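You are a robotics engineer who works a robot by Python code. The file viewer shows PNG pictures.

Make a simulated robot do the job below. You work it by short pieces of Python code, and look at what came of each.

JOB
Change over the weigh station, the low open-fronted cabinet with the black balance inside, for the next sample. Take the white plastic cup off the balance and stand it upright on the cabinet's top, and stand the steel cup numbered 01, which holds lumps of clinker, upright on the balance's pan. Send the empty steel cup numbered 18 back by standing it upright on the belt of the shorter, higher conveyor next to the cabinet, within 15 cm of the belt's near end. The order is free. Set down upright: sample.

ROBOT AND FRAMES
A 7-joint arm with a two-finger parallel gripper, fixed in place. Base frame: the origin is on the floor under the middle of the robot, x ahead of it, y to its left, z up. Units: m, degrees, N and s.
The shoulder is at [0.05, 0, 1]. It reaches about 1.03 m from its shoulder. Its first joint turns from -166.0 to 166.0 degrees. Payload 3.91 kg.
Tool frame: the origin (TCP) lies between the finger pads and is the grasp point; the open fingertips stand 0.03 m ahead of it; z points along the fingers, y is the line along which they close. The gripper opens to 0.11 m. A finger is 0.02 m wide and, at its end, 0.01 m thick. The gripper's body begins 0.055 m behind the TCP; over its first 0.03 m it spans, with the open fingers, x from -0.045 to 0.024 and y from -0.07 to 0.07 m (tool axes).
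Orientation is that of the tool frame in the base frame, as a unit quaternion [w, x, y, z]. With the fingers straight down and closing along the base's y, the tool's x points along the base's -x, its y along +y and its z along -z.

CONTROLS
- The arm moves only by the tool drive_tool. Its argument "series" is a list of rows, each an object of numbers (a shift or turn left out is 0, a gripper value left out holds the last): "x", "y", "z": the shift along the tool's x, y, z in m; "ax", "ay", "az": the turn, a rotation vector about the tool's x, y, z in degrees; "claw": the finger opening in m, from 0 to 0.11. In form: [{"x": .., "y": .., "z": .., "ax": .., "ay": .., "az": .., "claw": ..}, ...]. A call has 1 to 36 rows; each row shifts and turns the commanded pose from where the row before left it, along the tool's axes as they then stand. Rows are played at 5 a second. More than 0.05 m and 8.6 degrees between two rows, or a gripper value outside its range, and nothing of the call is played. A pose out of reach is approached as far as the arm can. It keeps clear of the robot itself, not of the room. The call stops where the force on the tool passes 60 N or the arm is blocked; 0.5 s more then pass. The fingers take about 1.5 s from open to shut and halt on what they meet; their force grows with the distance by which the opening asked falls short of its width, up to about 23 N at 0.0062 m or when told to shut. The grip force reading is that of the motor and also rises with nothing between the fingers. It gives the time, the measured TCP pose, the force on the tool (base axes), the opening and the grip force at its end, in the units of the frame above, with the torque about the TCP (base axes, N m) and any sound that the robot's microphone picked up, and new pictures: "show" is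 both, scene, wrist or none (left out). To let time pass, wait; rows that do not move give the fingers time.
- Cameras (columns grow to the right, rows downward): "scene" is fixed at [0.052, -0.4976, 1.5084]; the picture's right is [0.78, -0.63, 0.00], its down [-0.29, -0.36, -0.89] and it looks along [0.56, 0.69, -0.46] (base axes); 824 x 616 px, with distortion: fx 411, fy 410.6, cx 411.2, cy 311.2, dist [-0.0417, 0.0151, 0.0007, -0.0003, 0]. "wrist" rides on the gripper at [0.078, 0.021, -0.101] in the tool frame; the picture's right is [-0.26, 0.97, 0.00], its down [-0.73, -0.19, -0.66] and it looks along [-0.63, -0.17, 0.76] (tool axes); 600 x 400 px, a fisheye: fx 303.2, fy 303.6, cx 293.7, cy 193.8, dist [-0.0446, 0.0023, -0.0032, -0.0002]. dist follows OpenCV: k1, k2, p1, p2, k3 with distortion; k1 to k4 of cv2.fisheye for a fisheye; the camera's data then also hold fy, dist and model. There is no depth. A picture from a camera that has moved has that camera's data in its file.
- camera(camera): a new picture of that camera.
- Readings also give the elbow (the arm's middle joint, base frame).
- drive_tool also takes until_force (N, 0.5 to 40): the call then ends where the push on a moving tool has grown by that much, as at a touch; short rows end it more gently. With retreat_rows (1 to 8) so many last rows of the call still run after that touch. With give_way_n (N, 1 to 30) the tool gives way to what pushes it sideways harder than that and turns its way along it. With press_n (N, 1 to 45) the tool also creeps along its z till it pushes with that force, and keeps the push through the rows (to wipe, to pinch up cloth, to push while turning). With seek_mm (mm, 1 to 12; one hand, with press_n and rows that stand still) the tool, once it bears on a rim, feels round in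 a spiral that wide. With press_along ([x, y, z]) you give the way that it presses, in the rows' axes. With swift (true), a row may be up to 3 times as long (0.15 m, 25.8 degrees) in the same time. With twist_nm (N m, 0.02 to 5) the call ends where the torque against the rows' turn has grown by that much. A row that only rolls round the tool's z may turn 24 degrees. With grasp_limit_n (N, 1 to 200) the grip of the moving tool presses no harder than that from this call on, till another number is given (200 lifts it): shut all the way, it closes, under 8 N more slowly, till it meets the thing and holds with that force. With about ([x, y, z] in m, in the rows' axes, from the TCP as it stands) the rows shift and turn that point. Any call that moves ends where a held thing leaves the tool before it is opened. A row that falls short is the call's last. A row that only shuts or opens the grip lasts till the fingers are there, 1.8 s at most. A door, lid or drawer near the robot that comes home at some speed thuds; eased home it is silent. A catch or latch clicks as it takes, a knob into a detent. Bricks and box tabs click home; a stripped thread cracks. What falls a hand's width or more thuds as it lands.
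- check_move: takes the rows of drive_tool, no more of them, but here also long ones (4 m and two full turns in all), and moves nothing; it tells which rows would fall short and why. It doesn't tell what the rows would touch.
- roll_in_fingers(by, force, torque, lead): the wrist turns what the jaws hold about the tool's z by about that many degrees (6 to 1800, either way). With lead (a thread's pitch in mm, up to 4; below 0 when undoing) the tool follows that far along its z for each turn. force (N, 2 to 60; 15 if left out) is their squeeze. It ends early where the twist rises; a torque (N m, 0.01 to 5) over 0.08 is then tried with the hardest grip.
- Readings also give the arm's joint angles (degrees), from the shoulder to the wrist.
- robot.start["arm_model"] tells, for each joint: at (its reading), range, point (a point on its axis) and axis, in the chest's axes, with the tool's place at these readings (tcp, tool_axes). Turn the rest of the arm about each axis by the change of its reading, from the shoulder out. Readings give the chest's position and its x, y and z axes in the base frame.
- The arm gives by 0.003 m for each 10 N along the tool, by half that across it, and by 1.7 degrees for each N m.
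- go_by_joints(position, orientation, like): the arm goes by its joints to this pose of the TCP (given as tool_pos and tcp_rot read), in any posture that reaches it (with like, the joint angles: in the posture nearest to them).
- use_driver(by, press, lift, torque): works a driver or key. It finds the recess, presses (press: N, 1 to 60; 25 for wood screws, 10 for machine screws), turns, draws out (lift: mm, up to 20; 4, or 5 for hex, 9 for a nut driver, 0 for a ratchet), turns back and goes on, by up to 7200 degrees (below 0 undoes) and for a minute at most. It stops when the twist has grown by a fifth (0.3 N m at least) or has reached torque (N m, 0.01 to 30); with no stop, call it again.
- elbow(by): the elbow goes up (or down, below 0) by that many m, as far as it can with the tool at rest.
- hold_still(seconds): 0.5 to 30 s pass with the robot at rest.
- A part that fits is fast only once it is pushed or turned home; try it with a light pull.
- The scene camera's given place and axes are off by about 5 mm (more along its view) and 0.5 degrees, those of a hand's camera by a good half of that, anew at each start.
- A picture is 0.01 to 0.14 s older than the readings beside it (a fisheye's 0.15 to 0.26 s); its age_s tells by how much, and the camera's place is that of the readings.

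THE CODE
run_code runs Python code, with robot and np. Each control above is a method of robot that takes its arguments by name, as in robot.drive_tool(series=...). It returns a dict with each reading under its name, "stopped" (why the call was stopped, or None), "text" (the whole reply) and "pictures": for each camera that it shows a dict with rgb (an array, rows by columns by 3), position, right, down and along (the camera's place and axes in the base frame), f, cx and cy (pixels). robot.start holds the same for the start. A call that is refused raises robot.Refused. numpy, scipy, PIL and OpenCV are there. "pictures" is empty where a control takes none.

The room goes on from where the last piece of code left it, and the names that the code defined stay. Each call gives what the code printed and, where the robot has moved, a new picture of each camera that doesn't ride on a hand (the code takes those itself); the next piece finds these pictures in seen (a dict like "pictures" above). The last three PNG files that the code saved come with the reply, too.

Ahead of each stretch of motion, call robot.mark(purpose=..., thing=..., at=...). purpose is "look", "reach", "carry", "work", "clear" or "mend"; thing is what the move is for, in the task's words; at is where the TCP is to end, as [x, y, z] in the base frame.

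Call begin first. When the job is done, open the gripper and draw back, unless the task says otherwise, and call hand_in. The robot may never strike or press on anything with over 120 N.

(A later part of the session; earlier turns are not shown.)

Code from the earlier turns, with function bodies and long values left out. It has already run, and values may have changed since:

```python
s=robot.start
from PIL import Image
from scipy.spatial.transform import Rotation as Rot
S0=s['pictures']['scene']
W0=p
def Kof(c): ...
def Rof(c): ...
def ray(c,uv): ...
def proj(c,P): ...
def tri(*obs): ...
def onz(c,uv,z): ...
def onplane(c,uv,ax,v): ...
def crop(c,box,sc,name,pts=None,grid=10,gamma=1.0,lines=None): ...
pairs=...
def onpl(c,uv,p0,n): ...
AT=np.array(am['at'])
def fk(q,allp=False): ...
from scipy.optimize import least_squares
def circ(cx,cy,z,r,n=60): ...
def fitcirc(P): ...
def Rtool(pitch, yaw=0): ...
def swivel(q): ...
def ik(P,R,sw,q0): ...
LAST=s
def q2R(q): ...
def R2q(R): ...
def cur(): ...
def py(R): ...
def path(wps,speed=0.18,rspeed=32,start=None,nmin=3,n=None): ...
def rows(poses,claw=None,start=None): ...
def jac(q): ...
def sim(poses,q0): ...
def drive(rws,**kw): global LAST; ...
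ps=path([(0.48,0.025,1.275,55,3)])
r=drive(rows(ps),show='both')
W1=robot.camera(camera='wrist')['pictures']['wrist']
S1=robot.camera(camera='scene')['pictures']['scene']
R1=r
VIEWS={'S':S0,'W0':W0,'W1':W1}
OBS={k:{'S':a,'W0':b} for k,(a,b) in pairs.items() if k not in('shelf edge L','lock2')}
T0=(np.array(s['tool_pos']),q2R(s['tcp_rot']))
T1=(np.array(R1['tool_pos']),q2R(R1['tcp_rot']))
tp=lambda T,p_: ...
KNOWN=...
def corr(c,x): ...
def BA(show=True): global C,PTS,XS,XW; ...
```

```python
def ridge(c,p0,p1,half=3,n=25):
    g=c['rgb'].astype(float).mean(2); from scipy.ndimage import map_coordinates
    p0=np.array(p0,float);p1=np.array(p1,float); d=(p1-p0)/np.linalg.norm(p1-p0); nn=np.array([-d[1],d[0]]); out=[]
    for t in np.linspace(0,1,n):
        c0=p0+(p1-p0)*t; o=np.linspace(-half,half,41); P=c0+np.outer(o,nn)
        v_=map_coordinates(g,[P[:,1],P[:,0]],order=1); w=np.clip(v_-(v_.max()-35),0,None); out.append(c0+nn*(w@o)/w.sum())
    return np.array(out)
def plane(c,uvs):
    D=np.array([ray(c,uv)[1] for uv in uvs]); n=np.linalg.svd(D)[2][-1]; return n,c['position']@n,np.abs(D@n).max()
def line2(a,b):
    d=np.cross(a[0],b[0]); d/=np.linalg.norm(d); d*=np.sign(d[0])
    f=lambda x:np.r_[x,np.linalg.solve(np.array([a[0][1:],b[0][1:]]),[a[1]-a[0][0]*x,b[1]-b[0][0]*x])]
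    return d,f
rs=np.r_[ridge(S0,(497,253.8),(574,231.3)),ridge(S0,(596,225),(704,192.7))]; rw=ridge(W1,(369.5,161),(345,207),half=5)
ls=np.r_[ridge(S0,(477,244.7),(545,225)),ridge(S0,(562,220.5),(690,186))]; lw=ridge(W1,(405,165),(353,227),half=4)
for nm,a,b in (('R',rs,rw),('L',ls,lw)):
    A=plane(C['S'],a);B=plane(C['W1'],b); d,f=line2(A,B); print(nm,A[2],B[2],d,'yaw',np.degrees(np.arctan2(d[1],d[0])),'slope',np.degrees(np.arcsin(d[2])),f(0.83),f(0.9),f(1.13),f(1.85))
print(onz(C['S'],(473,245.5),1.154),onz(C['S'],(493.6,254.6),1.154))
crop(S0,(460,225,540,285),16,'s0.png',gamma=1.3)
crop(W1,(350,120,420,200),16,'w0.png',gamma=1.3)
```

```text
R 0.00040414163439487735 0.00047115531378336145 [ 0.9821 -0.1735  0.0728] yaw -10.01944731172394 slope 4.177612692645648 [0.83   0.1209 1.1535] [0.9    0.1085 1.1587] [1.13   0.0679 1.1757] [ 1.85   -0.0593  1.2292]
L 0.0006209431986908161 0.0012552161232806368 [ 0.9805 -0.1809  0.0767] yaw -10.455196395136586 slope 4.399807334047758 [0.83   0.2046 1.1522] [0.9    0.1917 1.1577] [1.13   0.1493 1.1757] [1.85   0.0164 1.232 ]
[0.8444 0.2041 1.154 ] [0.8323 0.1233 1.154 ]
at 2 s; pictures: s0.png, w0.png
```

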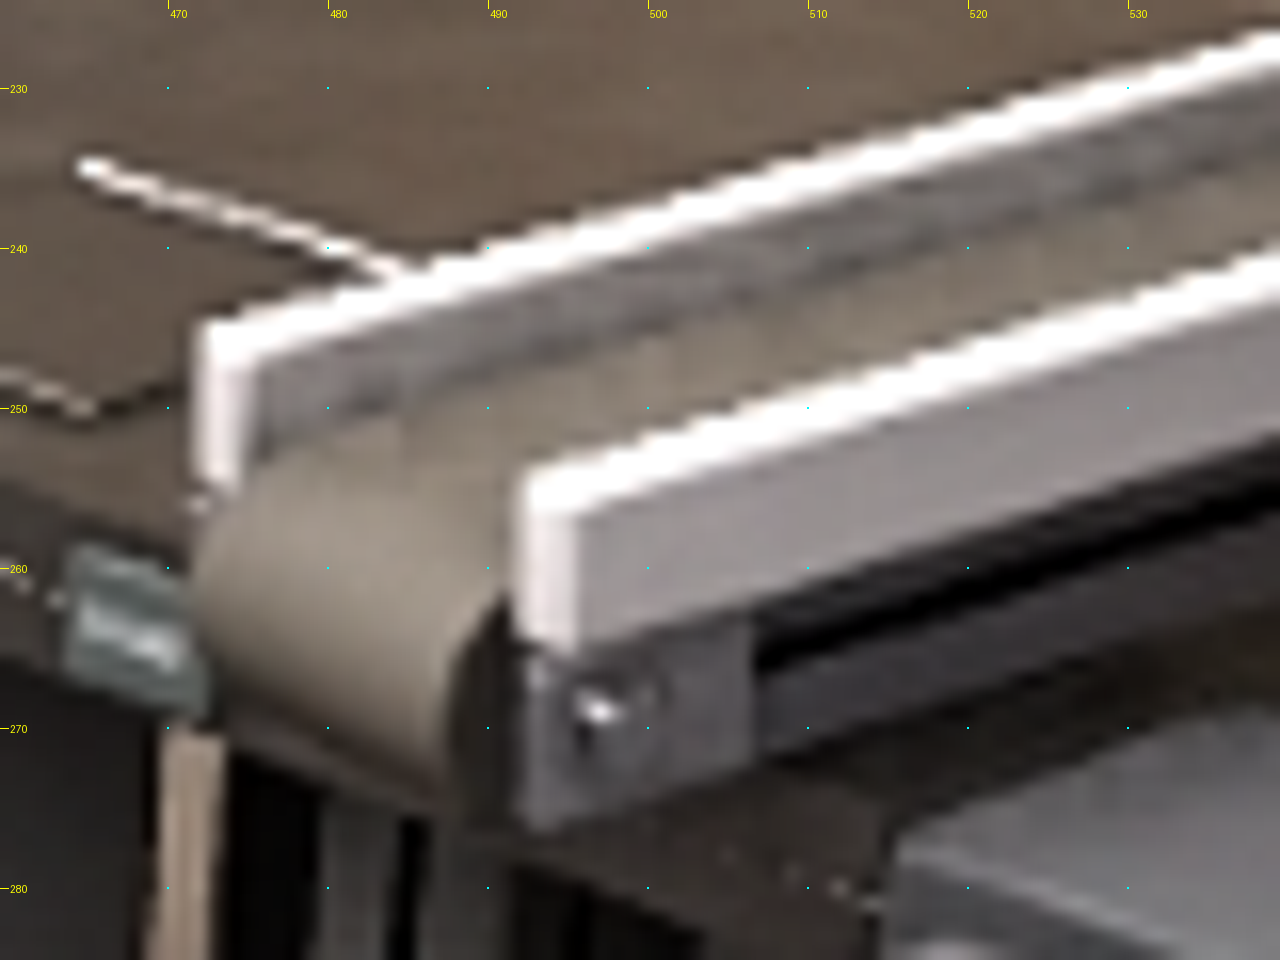

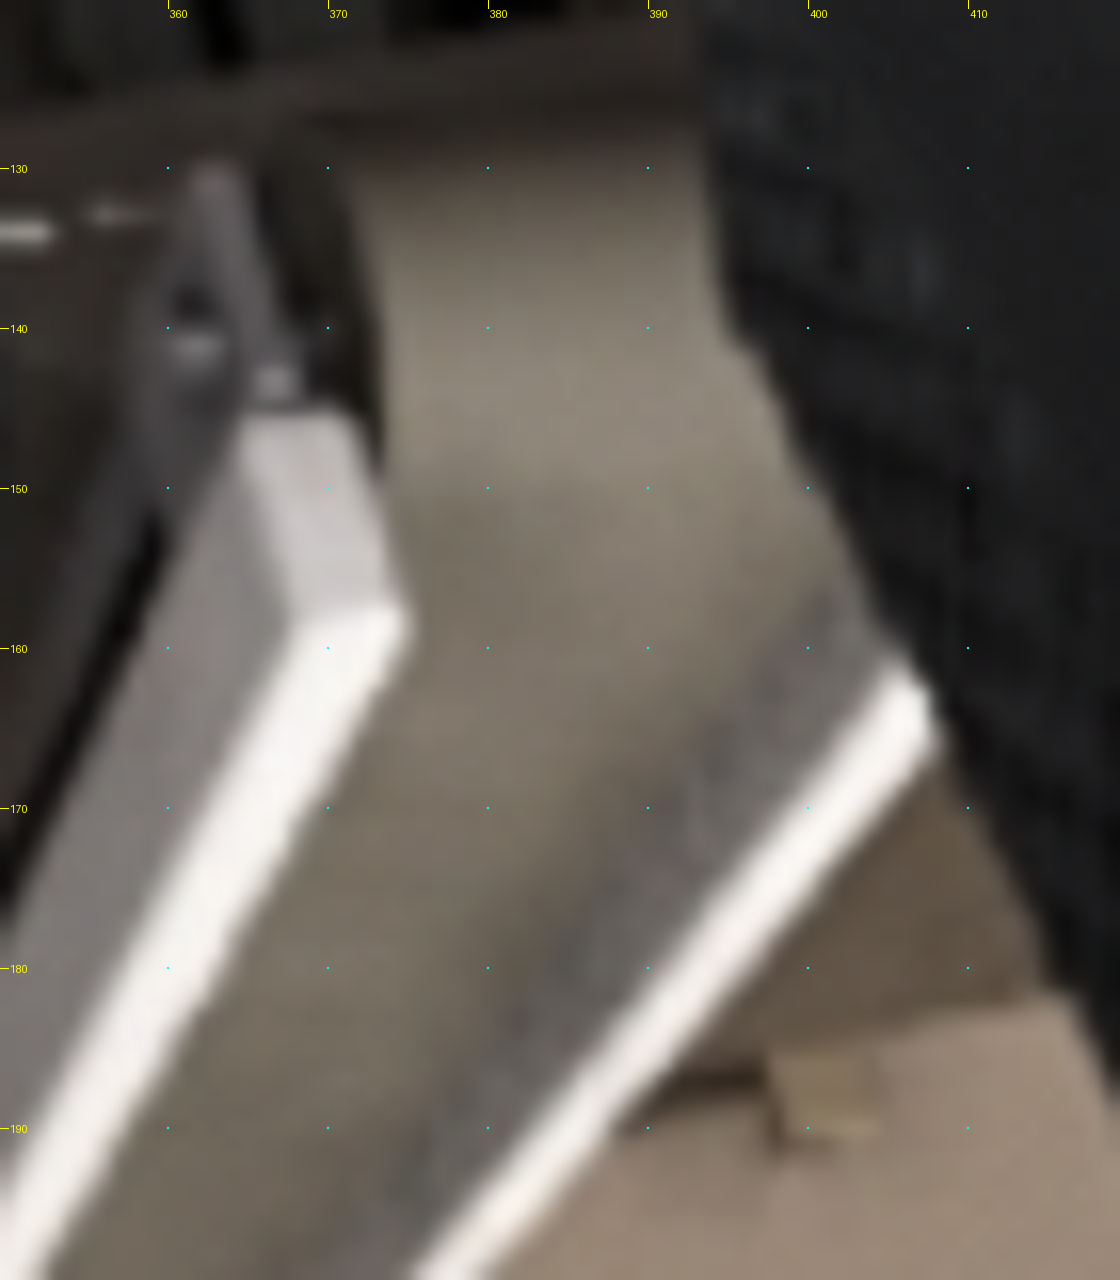

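```python
ZT=0.9605
def cupmodel(x,y,z0,h,r): return [circ(x,y,z0,r),circ(x,y,z0+h,r)]
for nm,uvs,key in (('18',[(249.7,42),(268,51.3),(289,35),(272,24.8),(256,30),(283,45.5)],'cupA rim'),('01',[(62.3,45),(79,57.3),(96,44),(79,30.7)],'cup01 rim')):
    print(nm,fitcirc(np.array([onz(C['W1'],uv,PTS[key][2]) for uv in uvs])))
crop(C['S'],(440,320,560,480),9,'s0.png',lines=cupmodel(.6342,.0056,ZT,.0715,.025)+cupmodel(.518,-.2169,ZT,.0715,.025))
q1=np.array(LAST['joint angles'])
for th in (48,52):
    ps=path([(0.575,0.008,1.10,th,1),(0.6342,0.0056,1.016,th,1)])
    Q=sim(ps,q1); print(th,Q[::2].round(0))
    ps2=path([(0.645,0.012,1.07,th,1),(0.74,0.11,1.20,th,0),(0.895,0.151,1.225,th-4.3,-3),(0.895,0.151,1.196,th-4.3,-3)],start=ps[-1])
    print(sim(ps2,Q[-1])[::2].round(0))
```

```text
18 (array([0.6359, 0.0054, 0.0252]), np.float64(0.0008090378621971837))
01 (array([ 0.5188, -0.2176,  0.0253]), np.float64(6.185107840831275e-05))
48 [[-20. -18. -12. 110.  -8.  52.   7.]
 [-19. -15. -13. 116.  -8.  40.   7.]
 [-19. -10. -15. 121.  -7.  27.   7.]
 [-19.  -2. -18. 123.  -2.  17.   1.]
 [-15.   7. -15. 122.  14.  10. -14.]
 [ -9.  11.  -9. 120.  20.   7. -19.]]
[[-11.  11. -11. 119.  18.   8. -18.]
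 [-19.   9. -19. 114.  10.  16.  -9.]
 [-25.  10. -22. 104.   3.  25.   1.]
 [-28.  14. -23.  92.   0.  34.   8.]
 [-28.  22. -22.  78.   2.  40.   9.]
 [-24.  35. -22.  56.   5.  46.  11.]
 [-20.  46. -21.  37.   6.  54.  13.]
 [-21.  45. -21.  44.   6.  48.  13.]]
52 [[-20. -17. -12. 110.  -8.  52.   7.]
 [-19. -14. -14. 115.  -7.  43.   7.]
 [-19.  -9. -16. 119.  -6.  32.   5.]
 [-19.  -1. -18. 120.  -1.  23.   0.]
 [-16.   8. -17. 119.  10.  16. -10.]
 [-12.  12. -14. 118.  15.  13. -15.]]
[[-13.  12. -15. 117.  14.  14. -13.]
 [-18.  10. -18. 111.   8.  22.  -7.]
 [-22.  11. -20. 101.   3.  31.   1.]
 [-25.  15. -20.  88.   1.  39.   7.]
 [-25.  23. -20.  75.   2.  46.   9.]
 [-21.  37. -19.  51.   4.  53.  11.]
 [-17.  50. -19.  26.   6.  63.  13.]
 [-19.  47. -19.  36.   5.  56.  13.]]
at 2 s; pictures: s0.png
```

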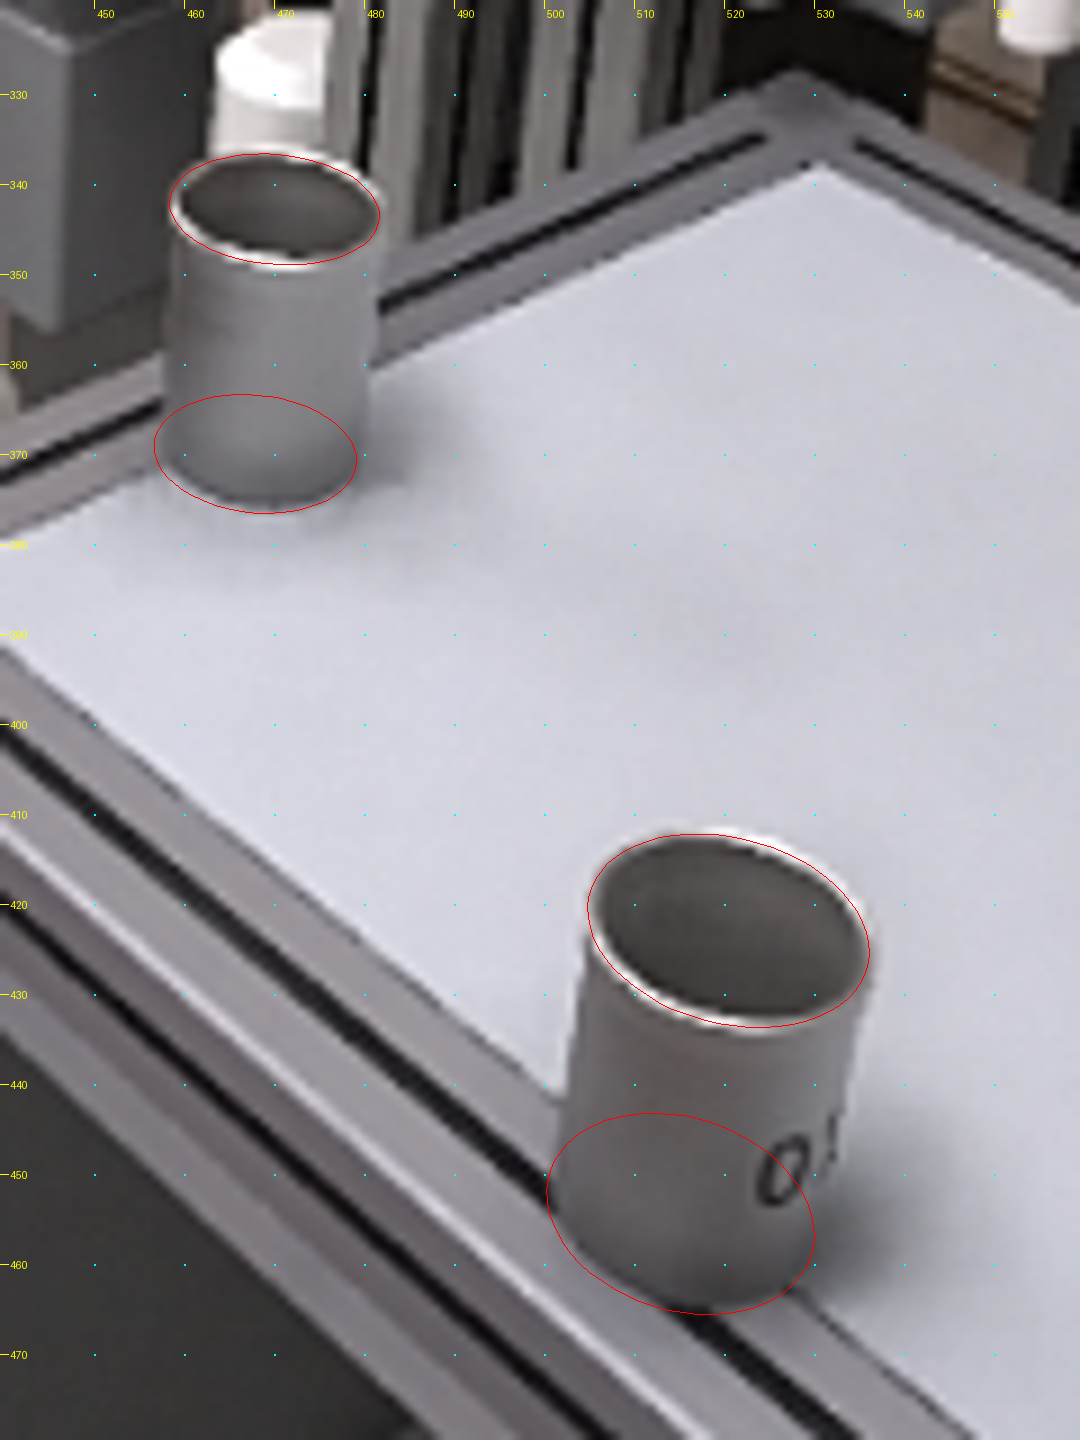

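```python
ps=path([(0.588,0.006,1.072,48,1)])
r=drive(rows(ps,claw=list(np.linspace(0.11,0.09,len(ps)))))
def wpic(name):
    c=robot.camera(camera='wrist')['pictures']['wrist']; VIEWS[name]=c; C[name]=corr(c,XW); return C[name]
c=wpic('W2')
crop(c,(0,0,600,300),3,'w0.png',grid=50,lines=cupmodel(.635,.0055,ZT,.0712,.025)+cupmodel(.5185,-.2172,ZT,.0705,.025))
```

```text
clock: 4.4
tool_pos: [0.5888, 0.0068, 1.0748]
tcp_rot: [0.36, -0.008, 0.933, 0.002]
contact_force: [0.1, -0.3, -0.2]
wrist_torque: [0.07, -0.02, 0.0]
opening: 0.0898
grip_force: 0.0
joint angles: [-17.9, 1.2, -17.7, 122.9, 3.1, 13.7, -3.3]
elbow: [0.0949, 0.0033, 1.418]
joints allow a turn about the tool's z of: [180.0, -170.0]
chest position: [-0.0001, 0.0007, 0.9997]
chest axes: [[1.0, -0.0002, -0.0001], [0.0002, 1.0, 0.0], [0.0001, 0.0, 1.0]]
at 4 s; pictures: scene, w0.png
```

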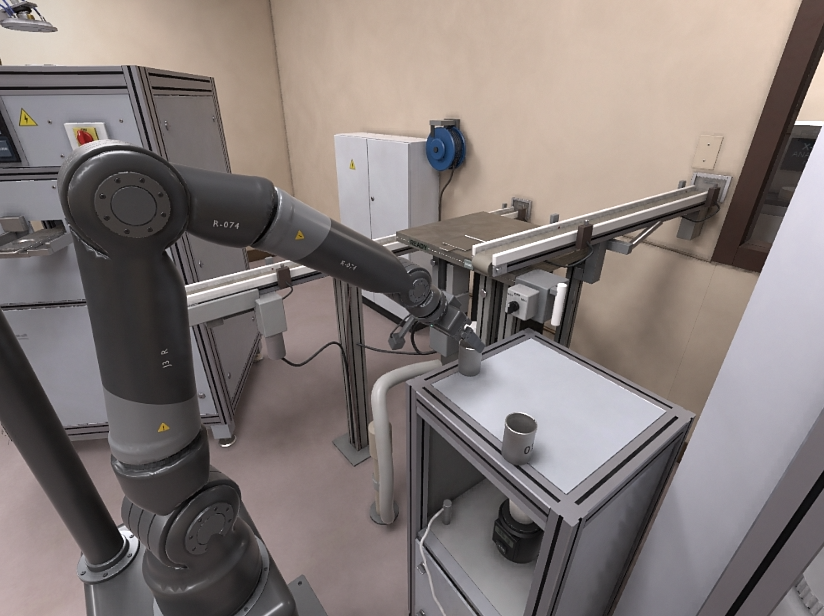

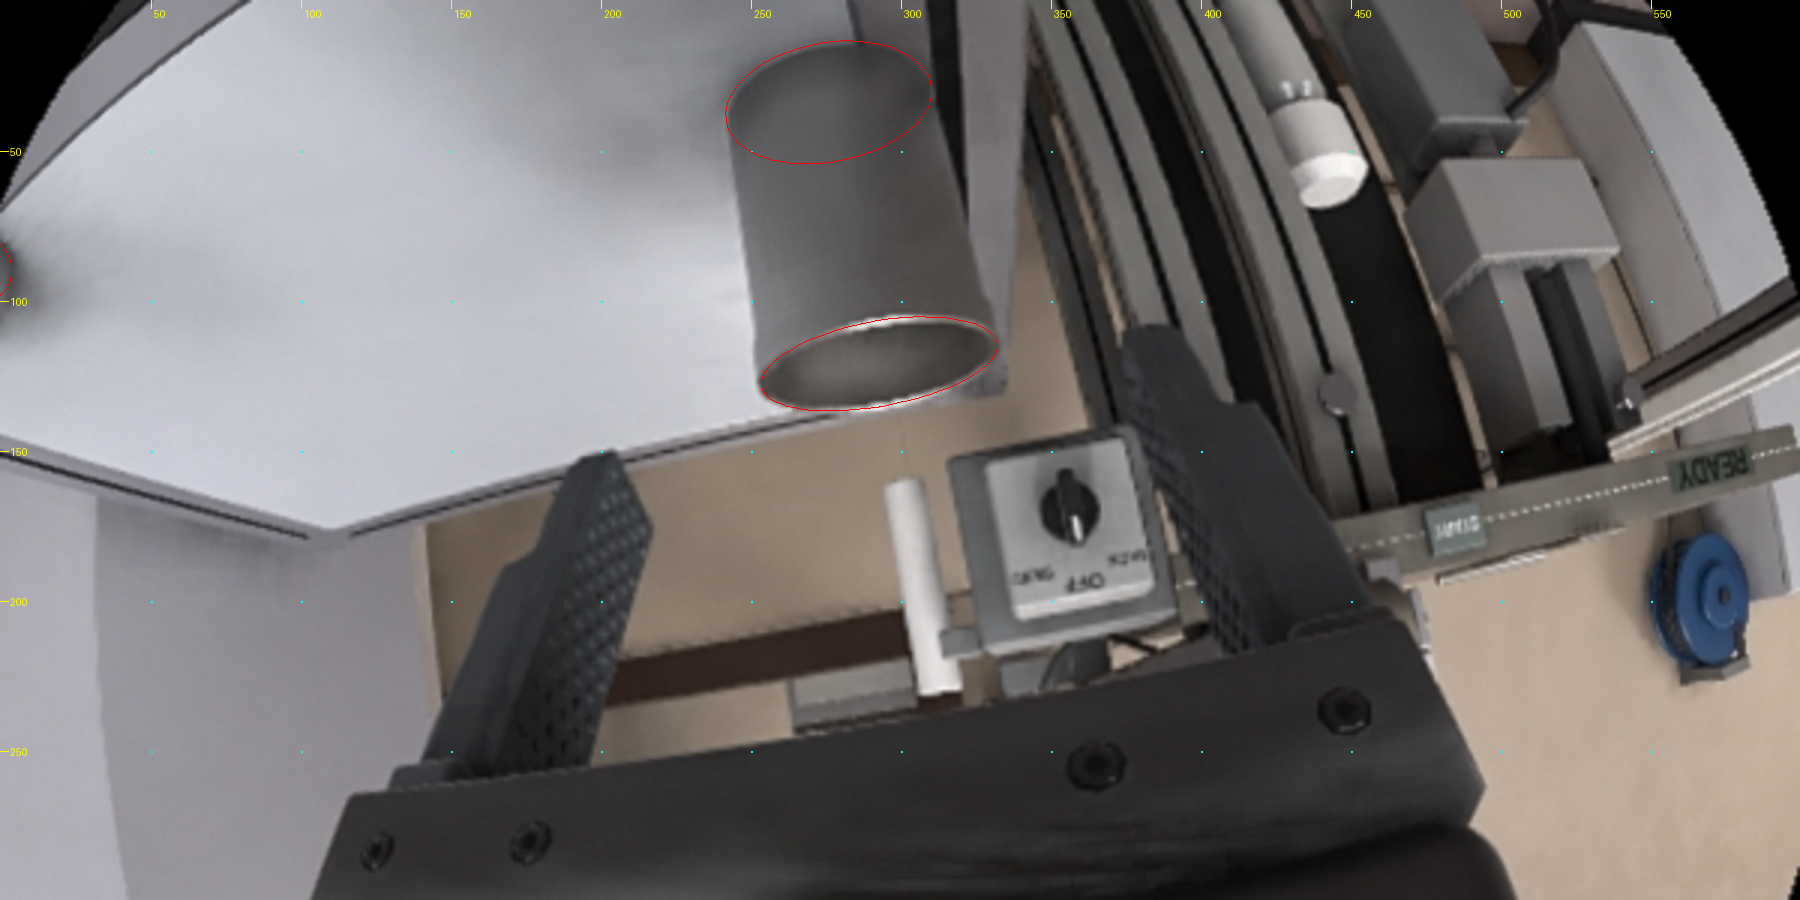

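```python
def H(P,R): T=np.eye(4);T[:3,:3]=R;T[:3,3]=P; return T
Tc=H([0.48,0.025,1.275],Rtool(55,3))@np.linalg.inv(H(*T1))@H([0.588,0.006,1.072],Rtool(48,1))
CMD=(Tc[:3,3],Tc[:3,:3]); print(CMD[0],py(CMD[1]),cur()[0],py(cur()[1]))
def go(wps,claw=None,speed=0.18,rspeed=32,n=None,extra=None,**kw):
    global CMD
    ps=path(wps,speed=speed,rspeed=rspeed,start=CMD,n=n)
    if callable(claw): claw=claw(len(ps))
    rw=rows(ps,claw=claw,start=CMD)+(extra or [])
    r=drive(rw,**kw)
    CMD=ps[-1] if not r['stopped'] else cur()
    print('cmd',CMD[0],np.round(py(CMD[1]),1),'meas',np.round(py(cur()[1]),1),'swivel',round(swivel(r['joint angles'])),'stopped',r['stopped'])
    return r
r=go([(0.6323,0.0055,1.0165,48,1)],speed=0.1,claw=lambda n:list(np.linspace(0.09,0.075,n)),extra=[{'claw':0.0}],grasp_limit_n=18)
c=wpic('W3')
crop(c,(100,0,500,280),4,'w0.png',grid=50,lines=cupmodel(.635,.0055,ZT,.0712,.025))
```

```text
[0.5887 0.0058 1.0745] (np.float64(47.80246698142966), np.float64(1.066625822063364)) [0.5888 0.0068 1.0748] (np.float64(47.802467603005574), np.float64(0.9377138933969341))
clock: 7.1
tool_pos: [0.6318, 0.0058, 1.0169]
tcp_rot: [0.359, -0.008, 0.933, 0.002]
contact_force: [-1.1, -0.6, 0.6]
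wrist_torque: [0.01, 0.01, 0.02]
opening: 0.0511
grip_force: 17.7
joint angles: [-9.0, 11.2, -9.3, 120.5, 17.4, 6.8, -17.0]
elbow: [0.168, 0.0137, 1.4052]
joints allow a turn about the tool's z of: [240.0, -240.0]
chest position: [-0.0001, 0.0007, 0.9997]
chest axes: [[1.0, -0.0002, 0.0], [0.0002, 1.0, 0.0], [0.0, 0.0, 1.0]]
cmd [0.6323 0.0055 1.0165] [48.  1.] meas [47.9  0.9] swivel -2 stopped None
at 7 s; pictures: scene, w0.png
```

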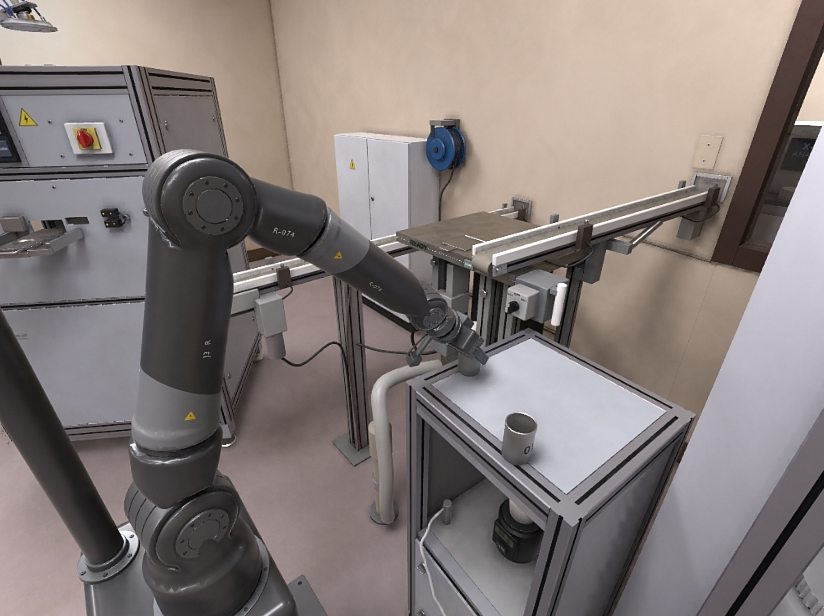

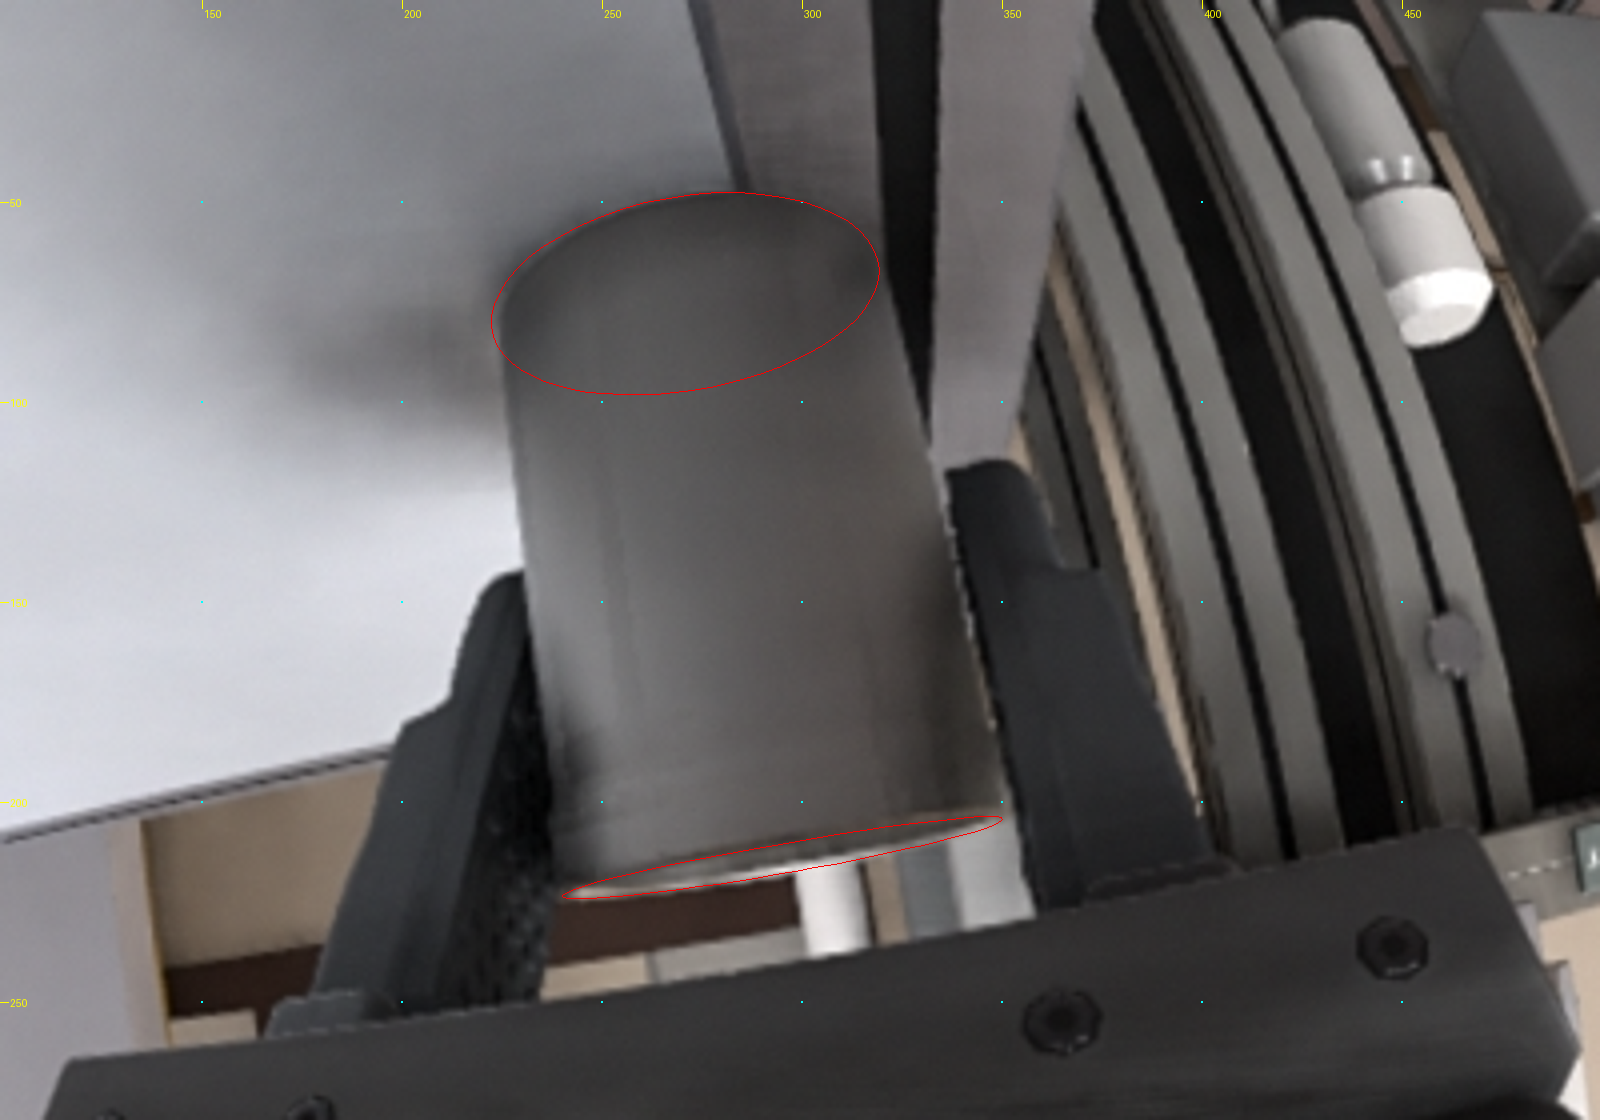

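```python
Tg=H(*cur()); CUP18=np.linalg.inv(Tg)@H([0.635,0.0055,ZT],np.eye(3))
def held(Tcup,h=0.0712,r=0.025,T=None):
    T=(H(*cur()) if T is None else T)@Tcup
    return [circ(0,0,z,r)@T[:3,:3].T+T[:3,3] for z in (0,h)]
robot.mark(purpose='carry',thing='empty steel cup numbered 18',at=[0.9,0.15,1.198])
wps=[(0.640,0.009,1.065,48,1),(0.70,0.08,1.19,47,0),(0.79,0.15,1.243,45,-3),(0.895,0.151,1.228,43.7,-5)]
ps=path(wps,start=CMD,speed=0.2); print(len(ps)); print(np.array([p_[0] for p_ in ps]))
print(sim(ps,LAST['joint angles'])[-1]); print(robot.check_move(series=rows(ps,start=CMD))['text'])
r=go(wps,speed=0.2)
c=wpic('W4')
dirb=np.array([0.9813,-0.177,0.075]); 
railR=[np.array([0.83,0.1209,1.1535])+dirb*t for t in np.linspace(0,0.3,10)]; railL=[np.array([0.8444,0.2020,1.1533])+dirb*t for t in np.linspace(0,0.3,10)]
crop(c,(100,0,500,280),4,'w0.png',grid=20,lines=held(CUP18)+[railR,railL])
Sx=corr(robot.camera(camera='scene')['pictures']['scene'],XS)
crop(Sx,(440,170,580,290),10,'s0.png',lines=held(CUP18)+[railR,railL])
```

```text
13
[[0.6335 0.0057 1.0272]
 [0.638  0.0079 1.0554]
 [0.6471 0.0152 1.0908]
 [0.6606 0.032  1.1265]
 [0.6774 0.0541 1.1592]
 [0.6966 0.0766 1.1862]
 [0.7194 0.1012 1.2091]
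 [0.748  0.13   1.2302]
 [0.7802 0.1486 1.2422]
 [0.815  0.1505 1.2426]
 [0.8532 0.1509 1.2388]
 [0.8835 0.151  1.2318]
 [0.895  0.151  1.228 ]]
[-19.3007  46.4242 -18.9047  34.8907   1.945   55.0581  16.2395]
every row is in reach
clock: 10.2
tool_pos: [0.8965, 0.1519, 1.2244]
tcp_rot: [0.391, 0.039, 0.919, -0.016]
contact_force: [0.6, 0.2, -2.2]
wrist_torque: [-0.01, 0.0, 0.02]
opening: 0.0508
grip_force: 18.5
joint angles: [-20.2, 46.9, -21.5, 34.8, 4.5, 55.1, 15.6]
elbow: [0.3664, 0.0983, 1.2598]
joints allow a turn about the tool's z of: [160.0, -200.0]
chest position: [-0.0, 0.0008, 0.9997]
chest axes: [[1.0, -0.0002, -0.0001], [0.0002, 1.0, 0.0], [0.0001, 0.0, 1.0]]
cmd [0.895 0.151 1.228] [43.7 -5. ] meas [43.9 -4.8] swivel -17 stopped None
at 10 s; pictures: scene, w0.png, s0.png
```

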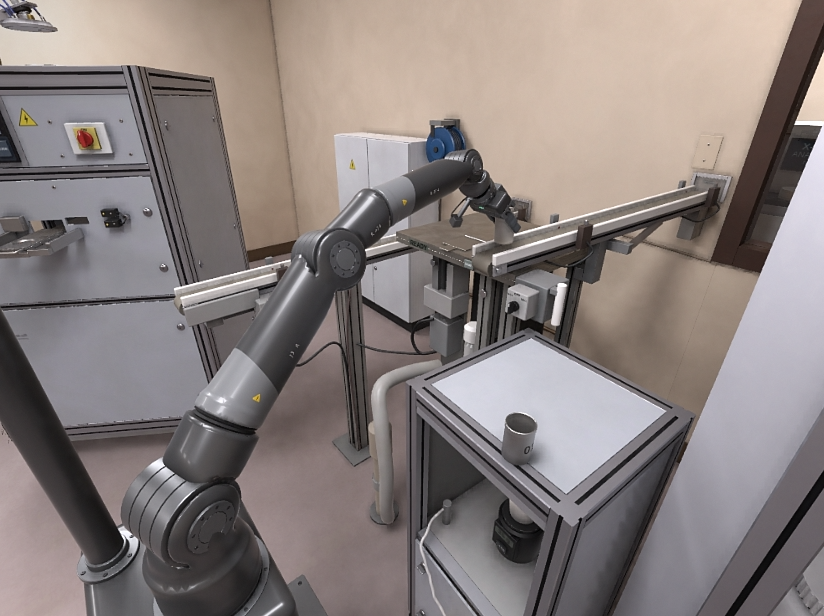

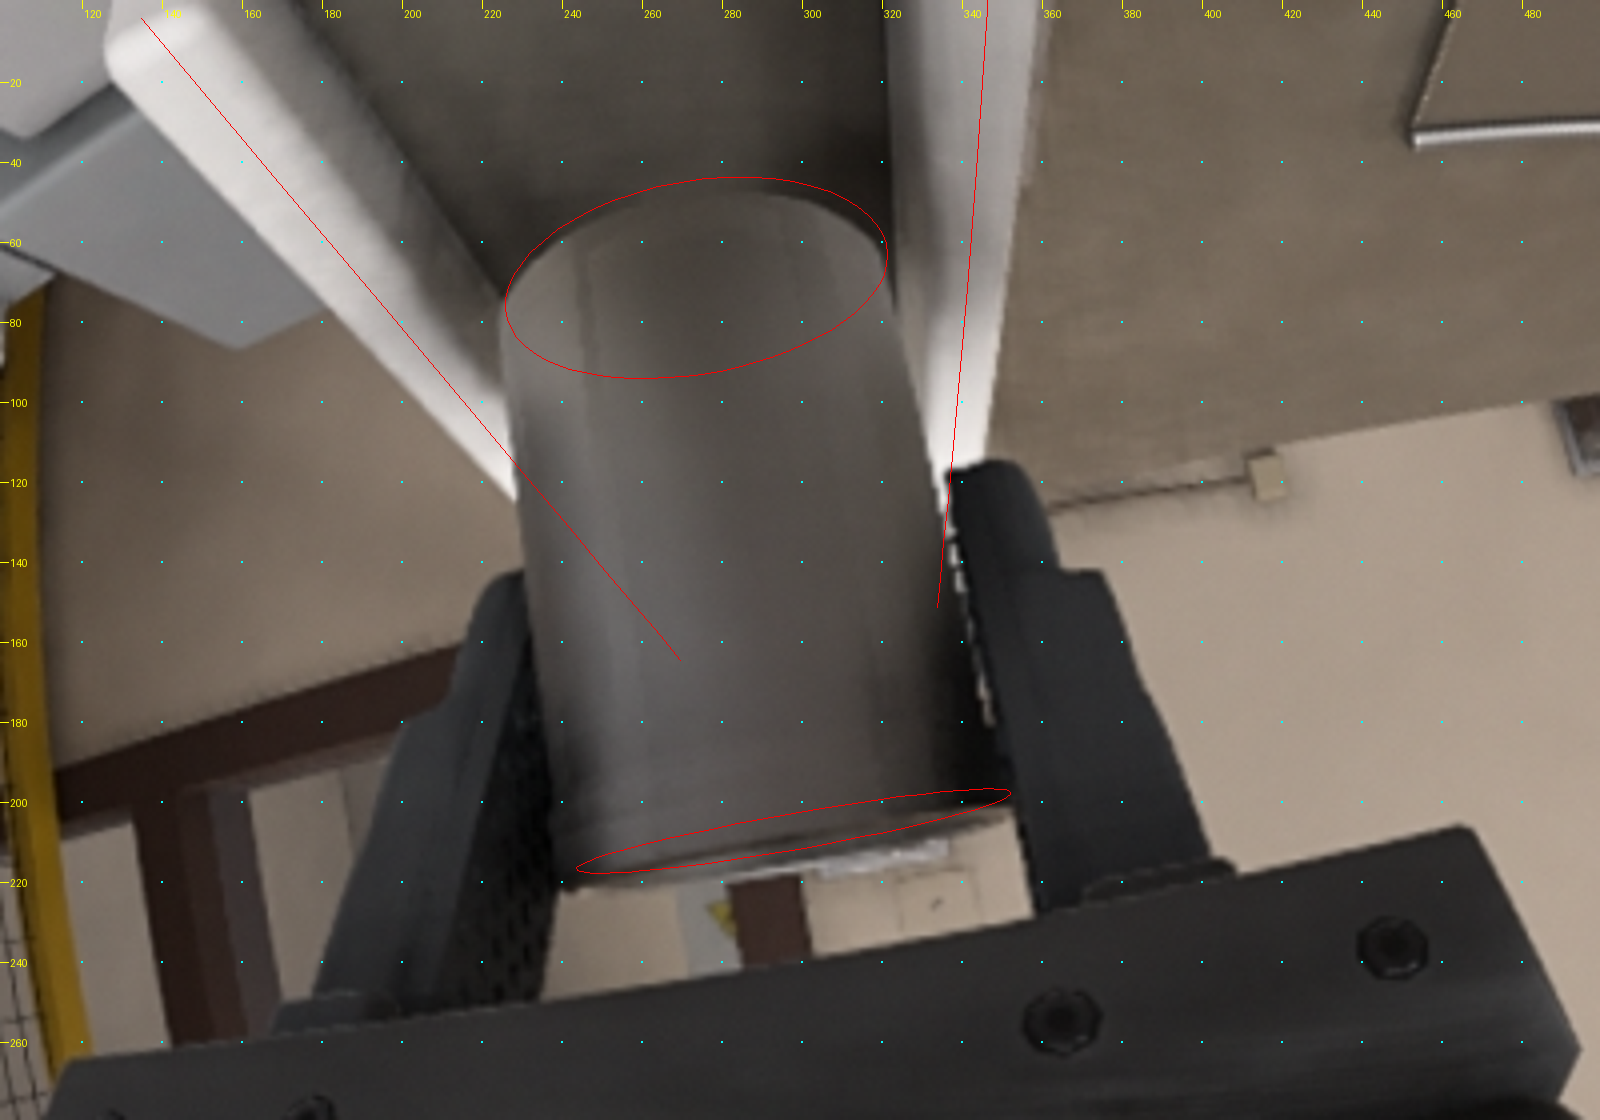

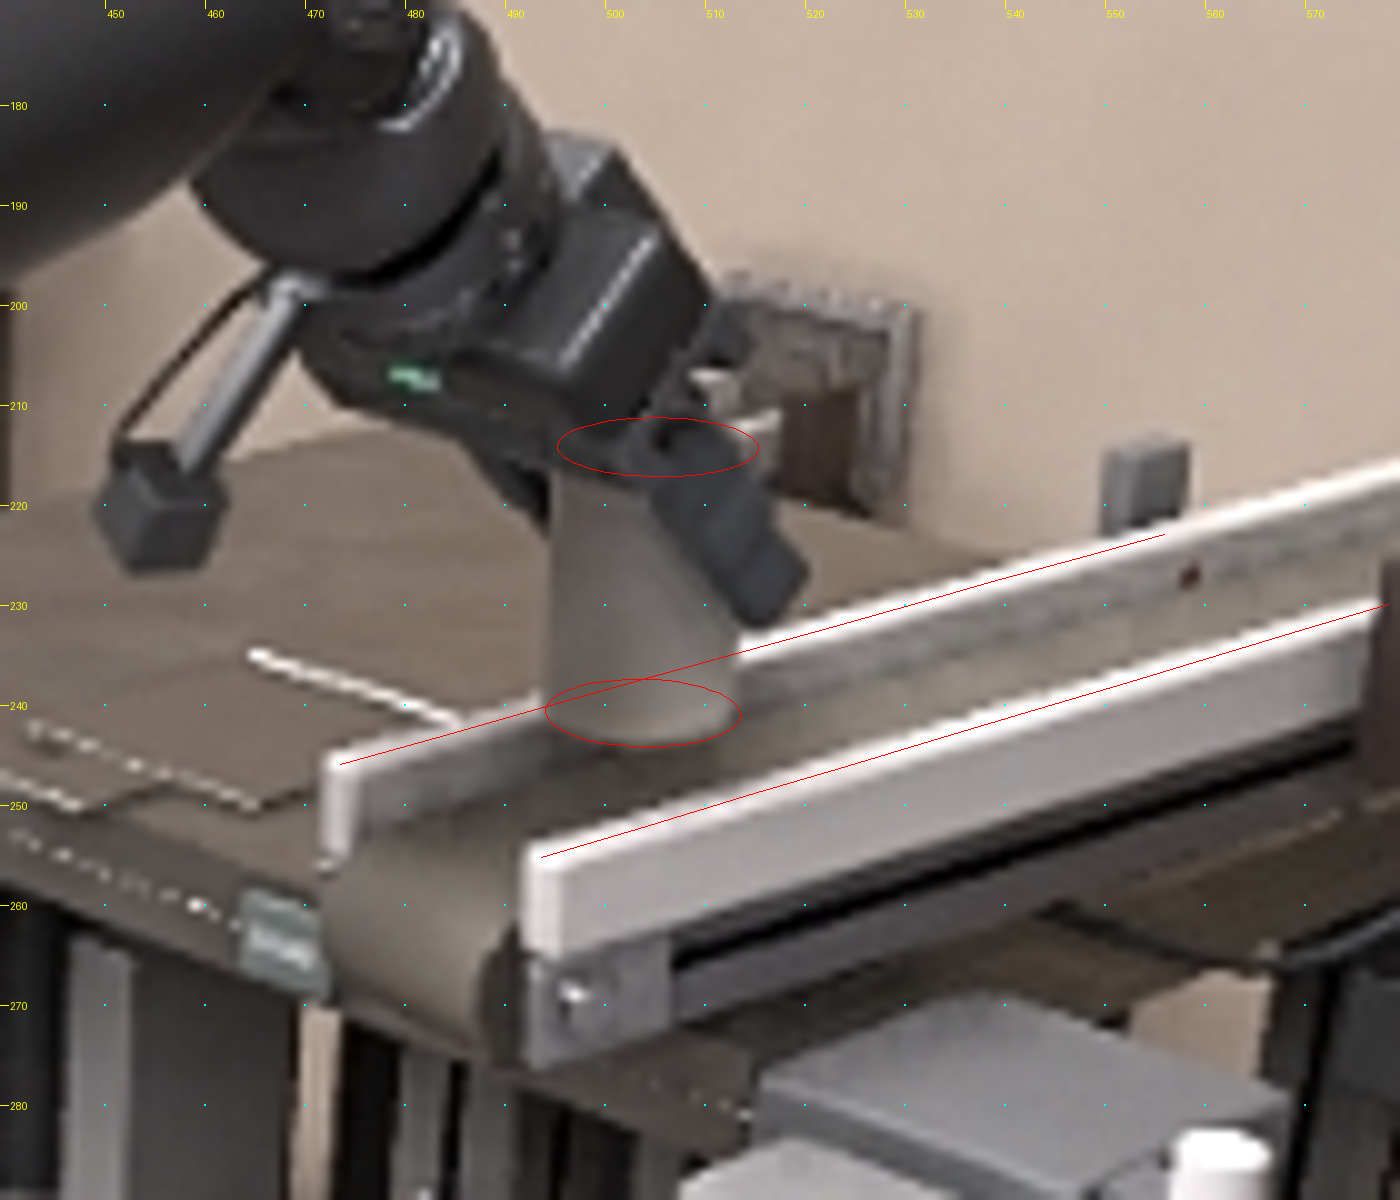

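```python
rr=robot.camera(camera='wrist'); print(rr['text'])
def lower(steps,f=2.5,dxy=(0,0),**kw):
    global CMD
    P,R=CMD; ps=[]; tot=0; n0=max(1,sum(1 for d in steps if d>0.002))
    for i,d in enumerate(steps):
        tot+=d; fr=min(1,(i+1)/n0); ps.append((P+np.array([dxy[0]*fr,dxy[1]*fr,-tot]),R))
    r=drive(rows(ps,start=CMD),until_force=f,**kw)
    CMD=cur() if r['stopped'] else ps[-1]
    print('stopped',r['stopped']); return r
r=lower([0.005]*5+[0.0015]*10)
c=wpic('W5')
crop(c,(100,0,500,280),3,'w0.png',grid=20,lines=held(CUP18))
Sx=corr(robot.camera(camera='scene')['pictures']['scene'],XS)
crop(Sx,(440,170,580,290),8,'s0.png')
```

```text
taken
clock: 12.6
tool_pos: [0.8948, 0.1511, 1.1967]
tcp_rot: [0.391, 0.039, 0.919, -0.016]
contact_force: [0.4, -0.9, -2.4]
wrist_torque: [0.01, 0.01, 0.0]
opening: 0.0508
grip_force: 18.4
joint angles: [-21.4, 45.2, -21.7, 42.0, 3.9, 49.8, 15.8]
elbow: [0.3576, 0.1073, 1.2684]
joints allow a turn about the tool's z of: [170.0, -200.0]
chest position: [-0.0, 0.0008, 0.9997]
chest axes: [[1.0, -0.0002, -0.0001], [0.0002, 1.0, -0.0001], [0.0001, 0.0001, 1.0]]
stopped in row 10: the force on the tool changed by as much as was asked; the commanded pose now lies on the row's line, as far along as the tool got
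stopped stopped in row 10: the force on the tool changed by as much as was asked; the commanded pose now lies on the row's line, as far along as the tool got
at 13 s; pictures: scene, w0.png, s0.png
```

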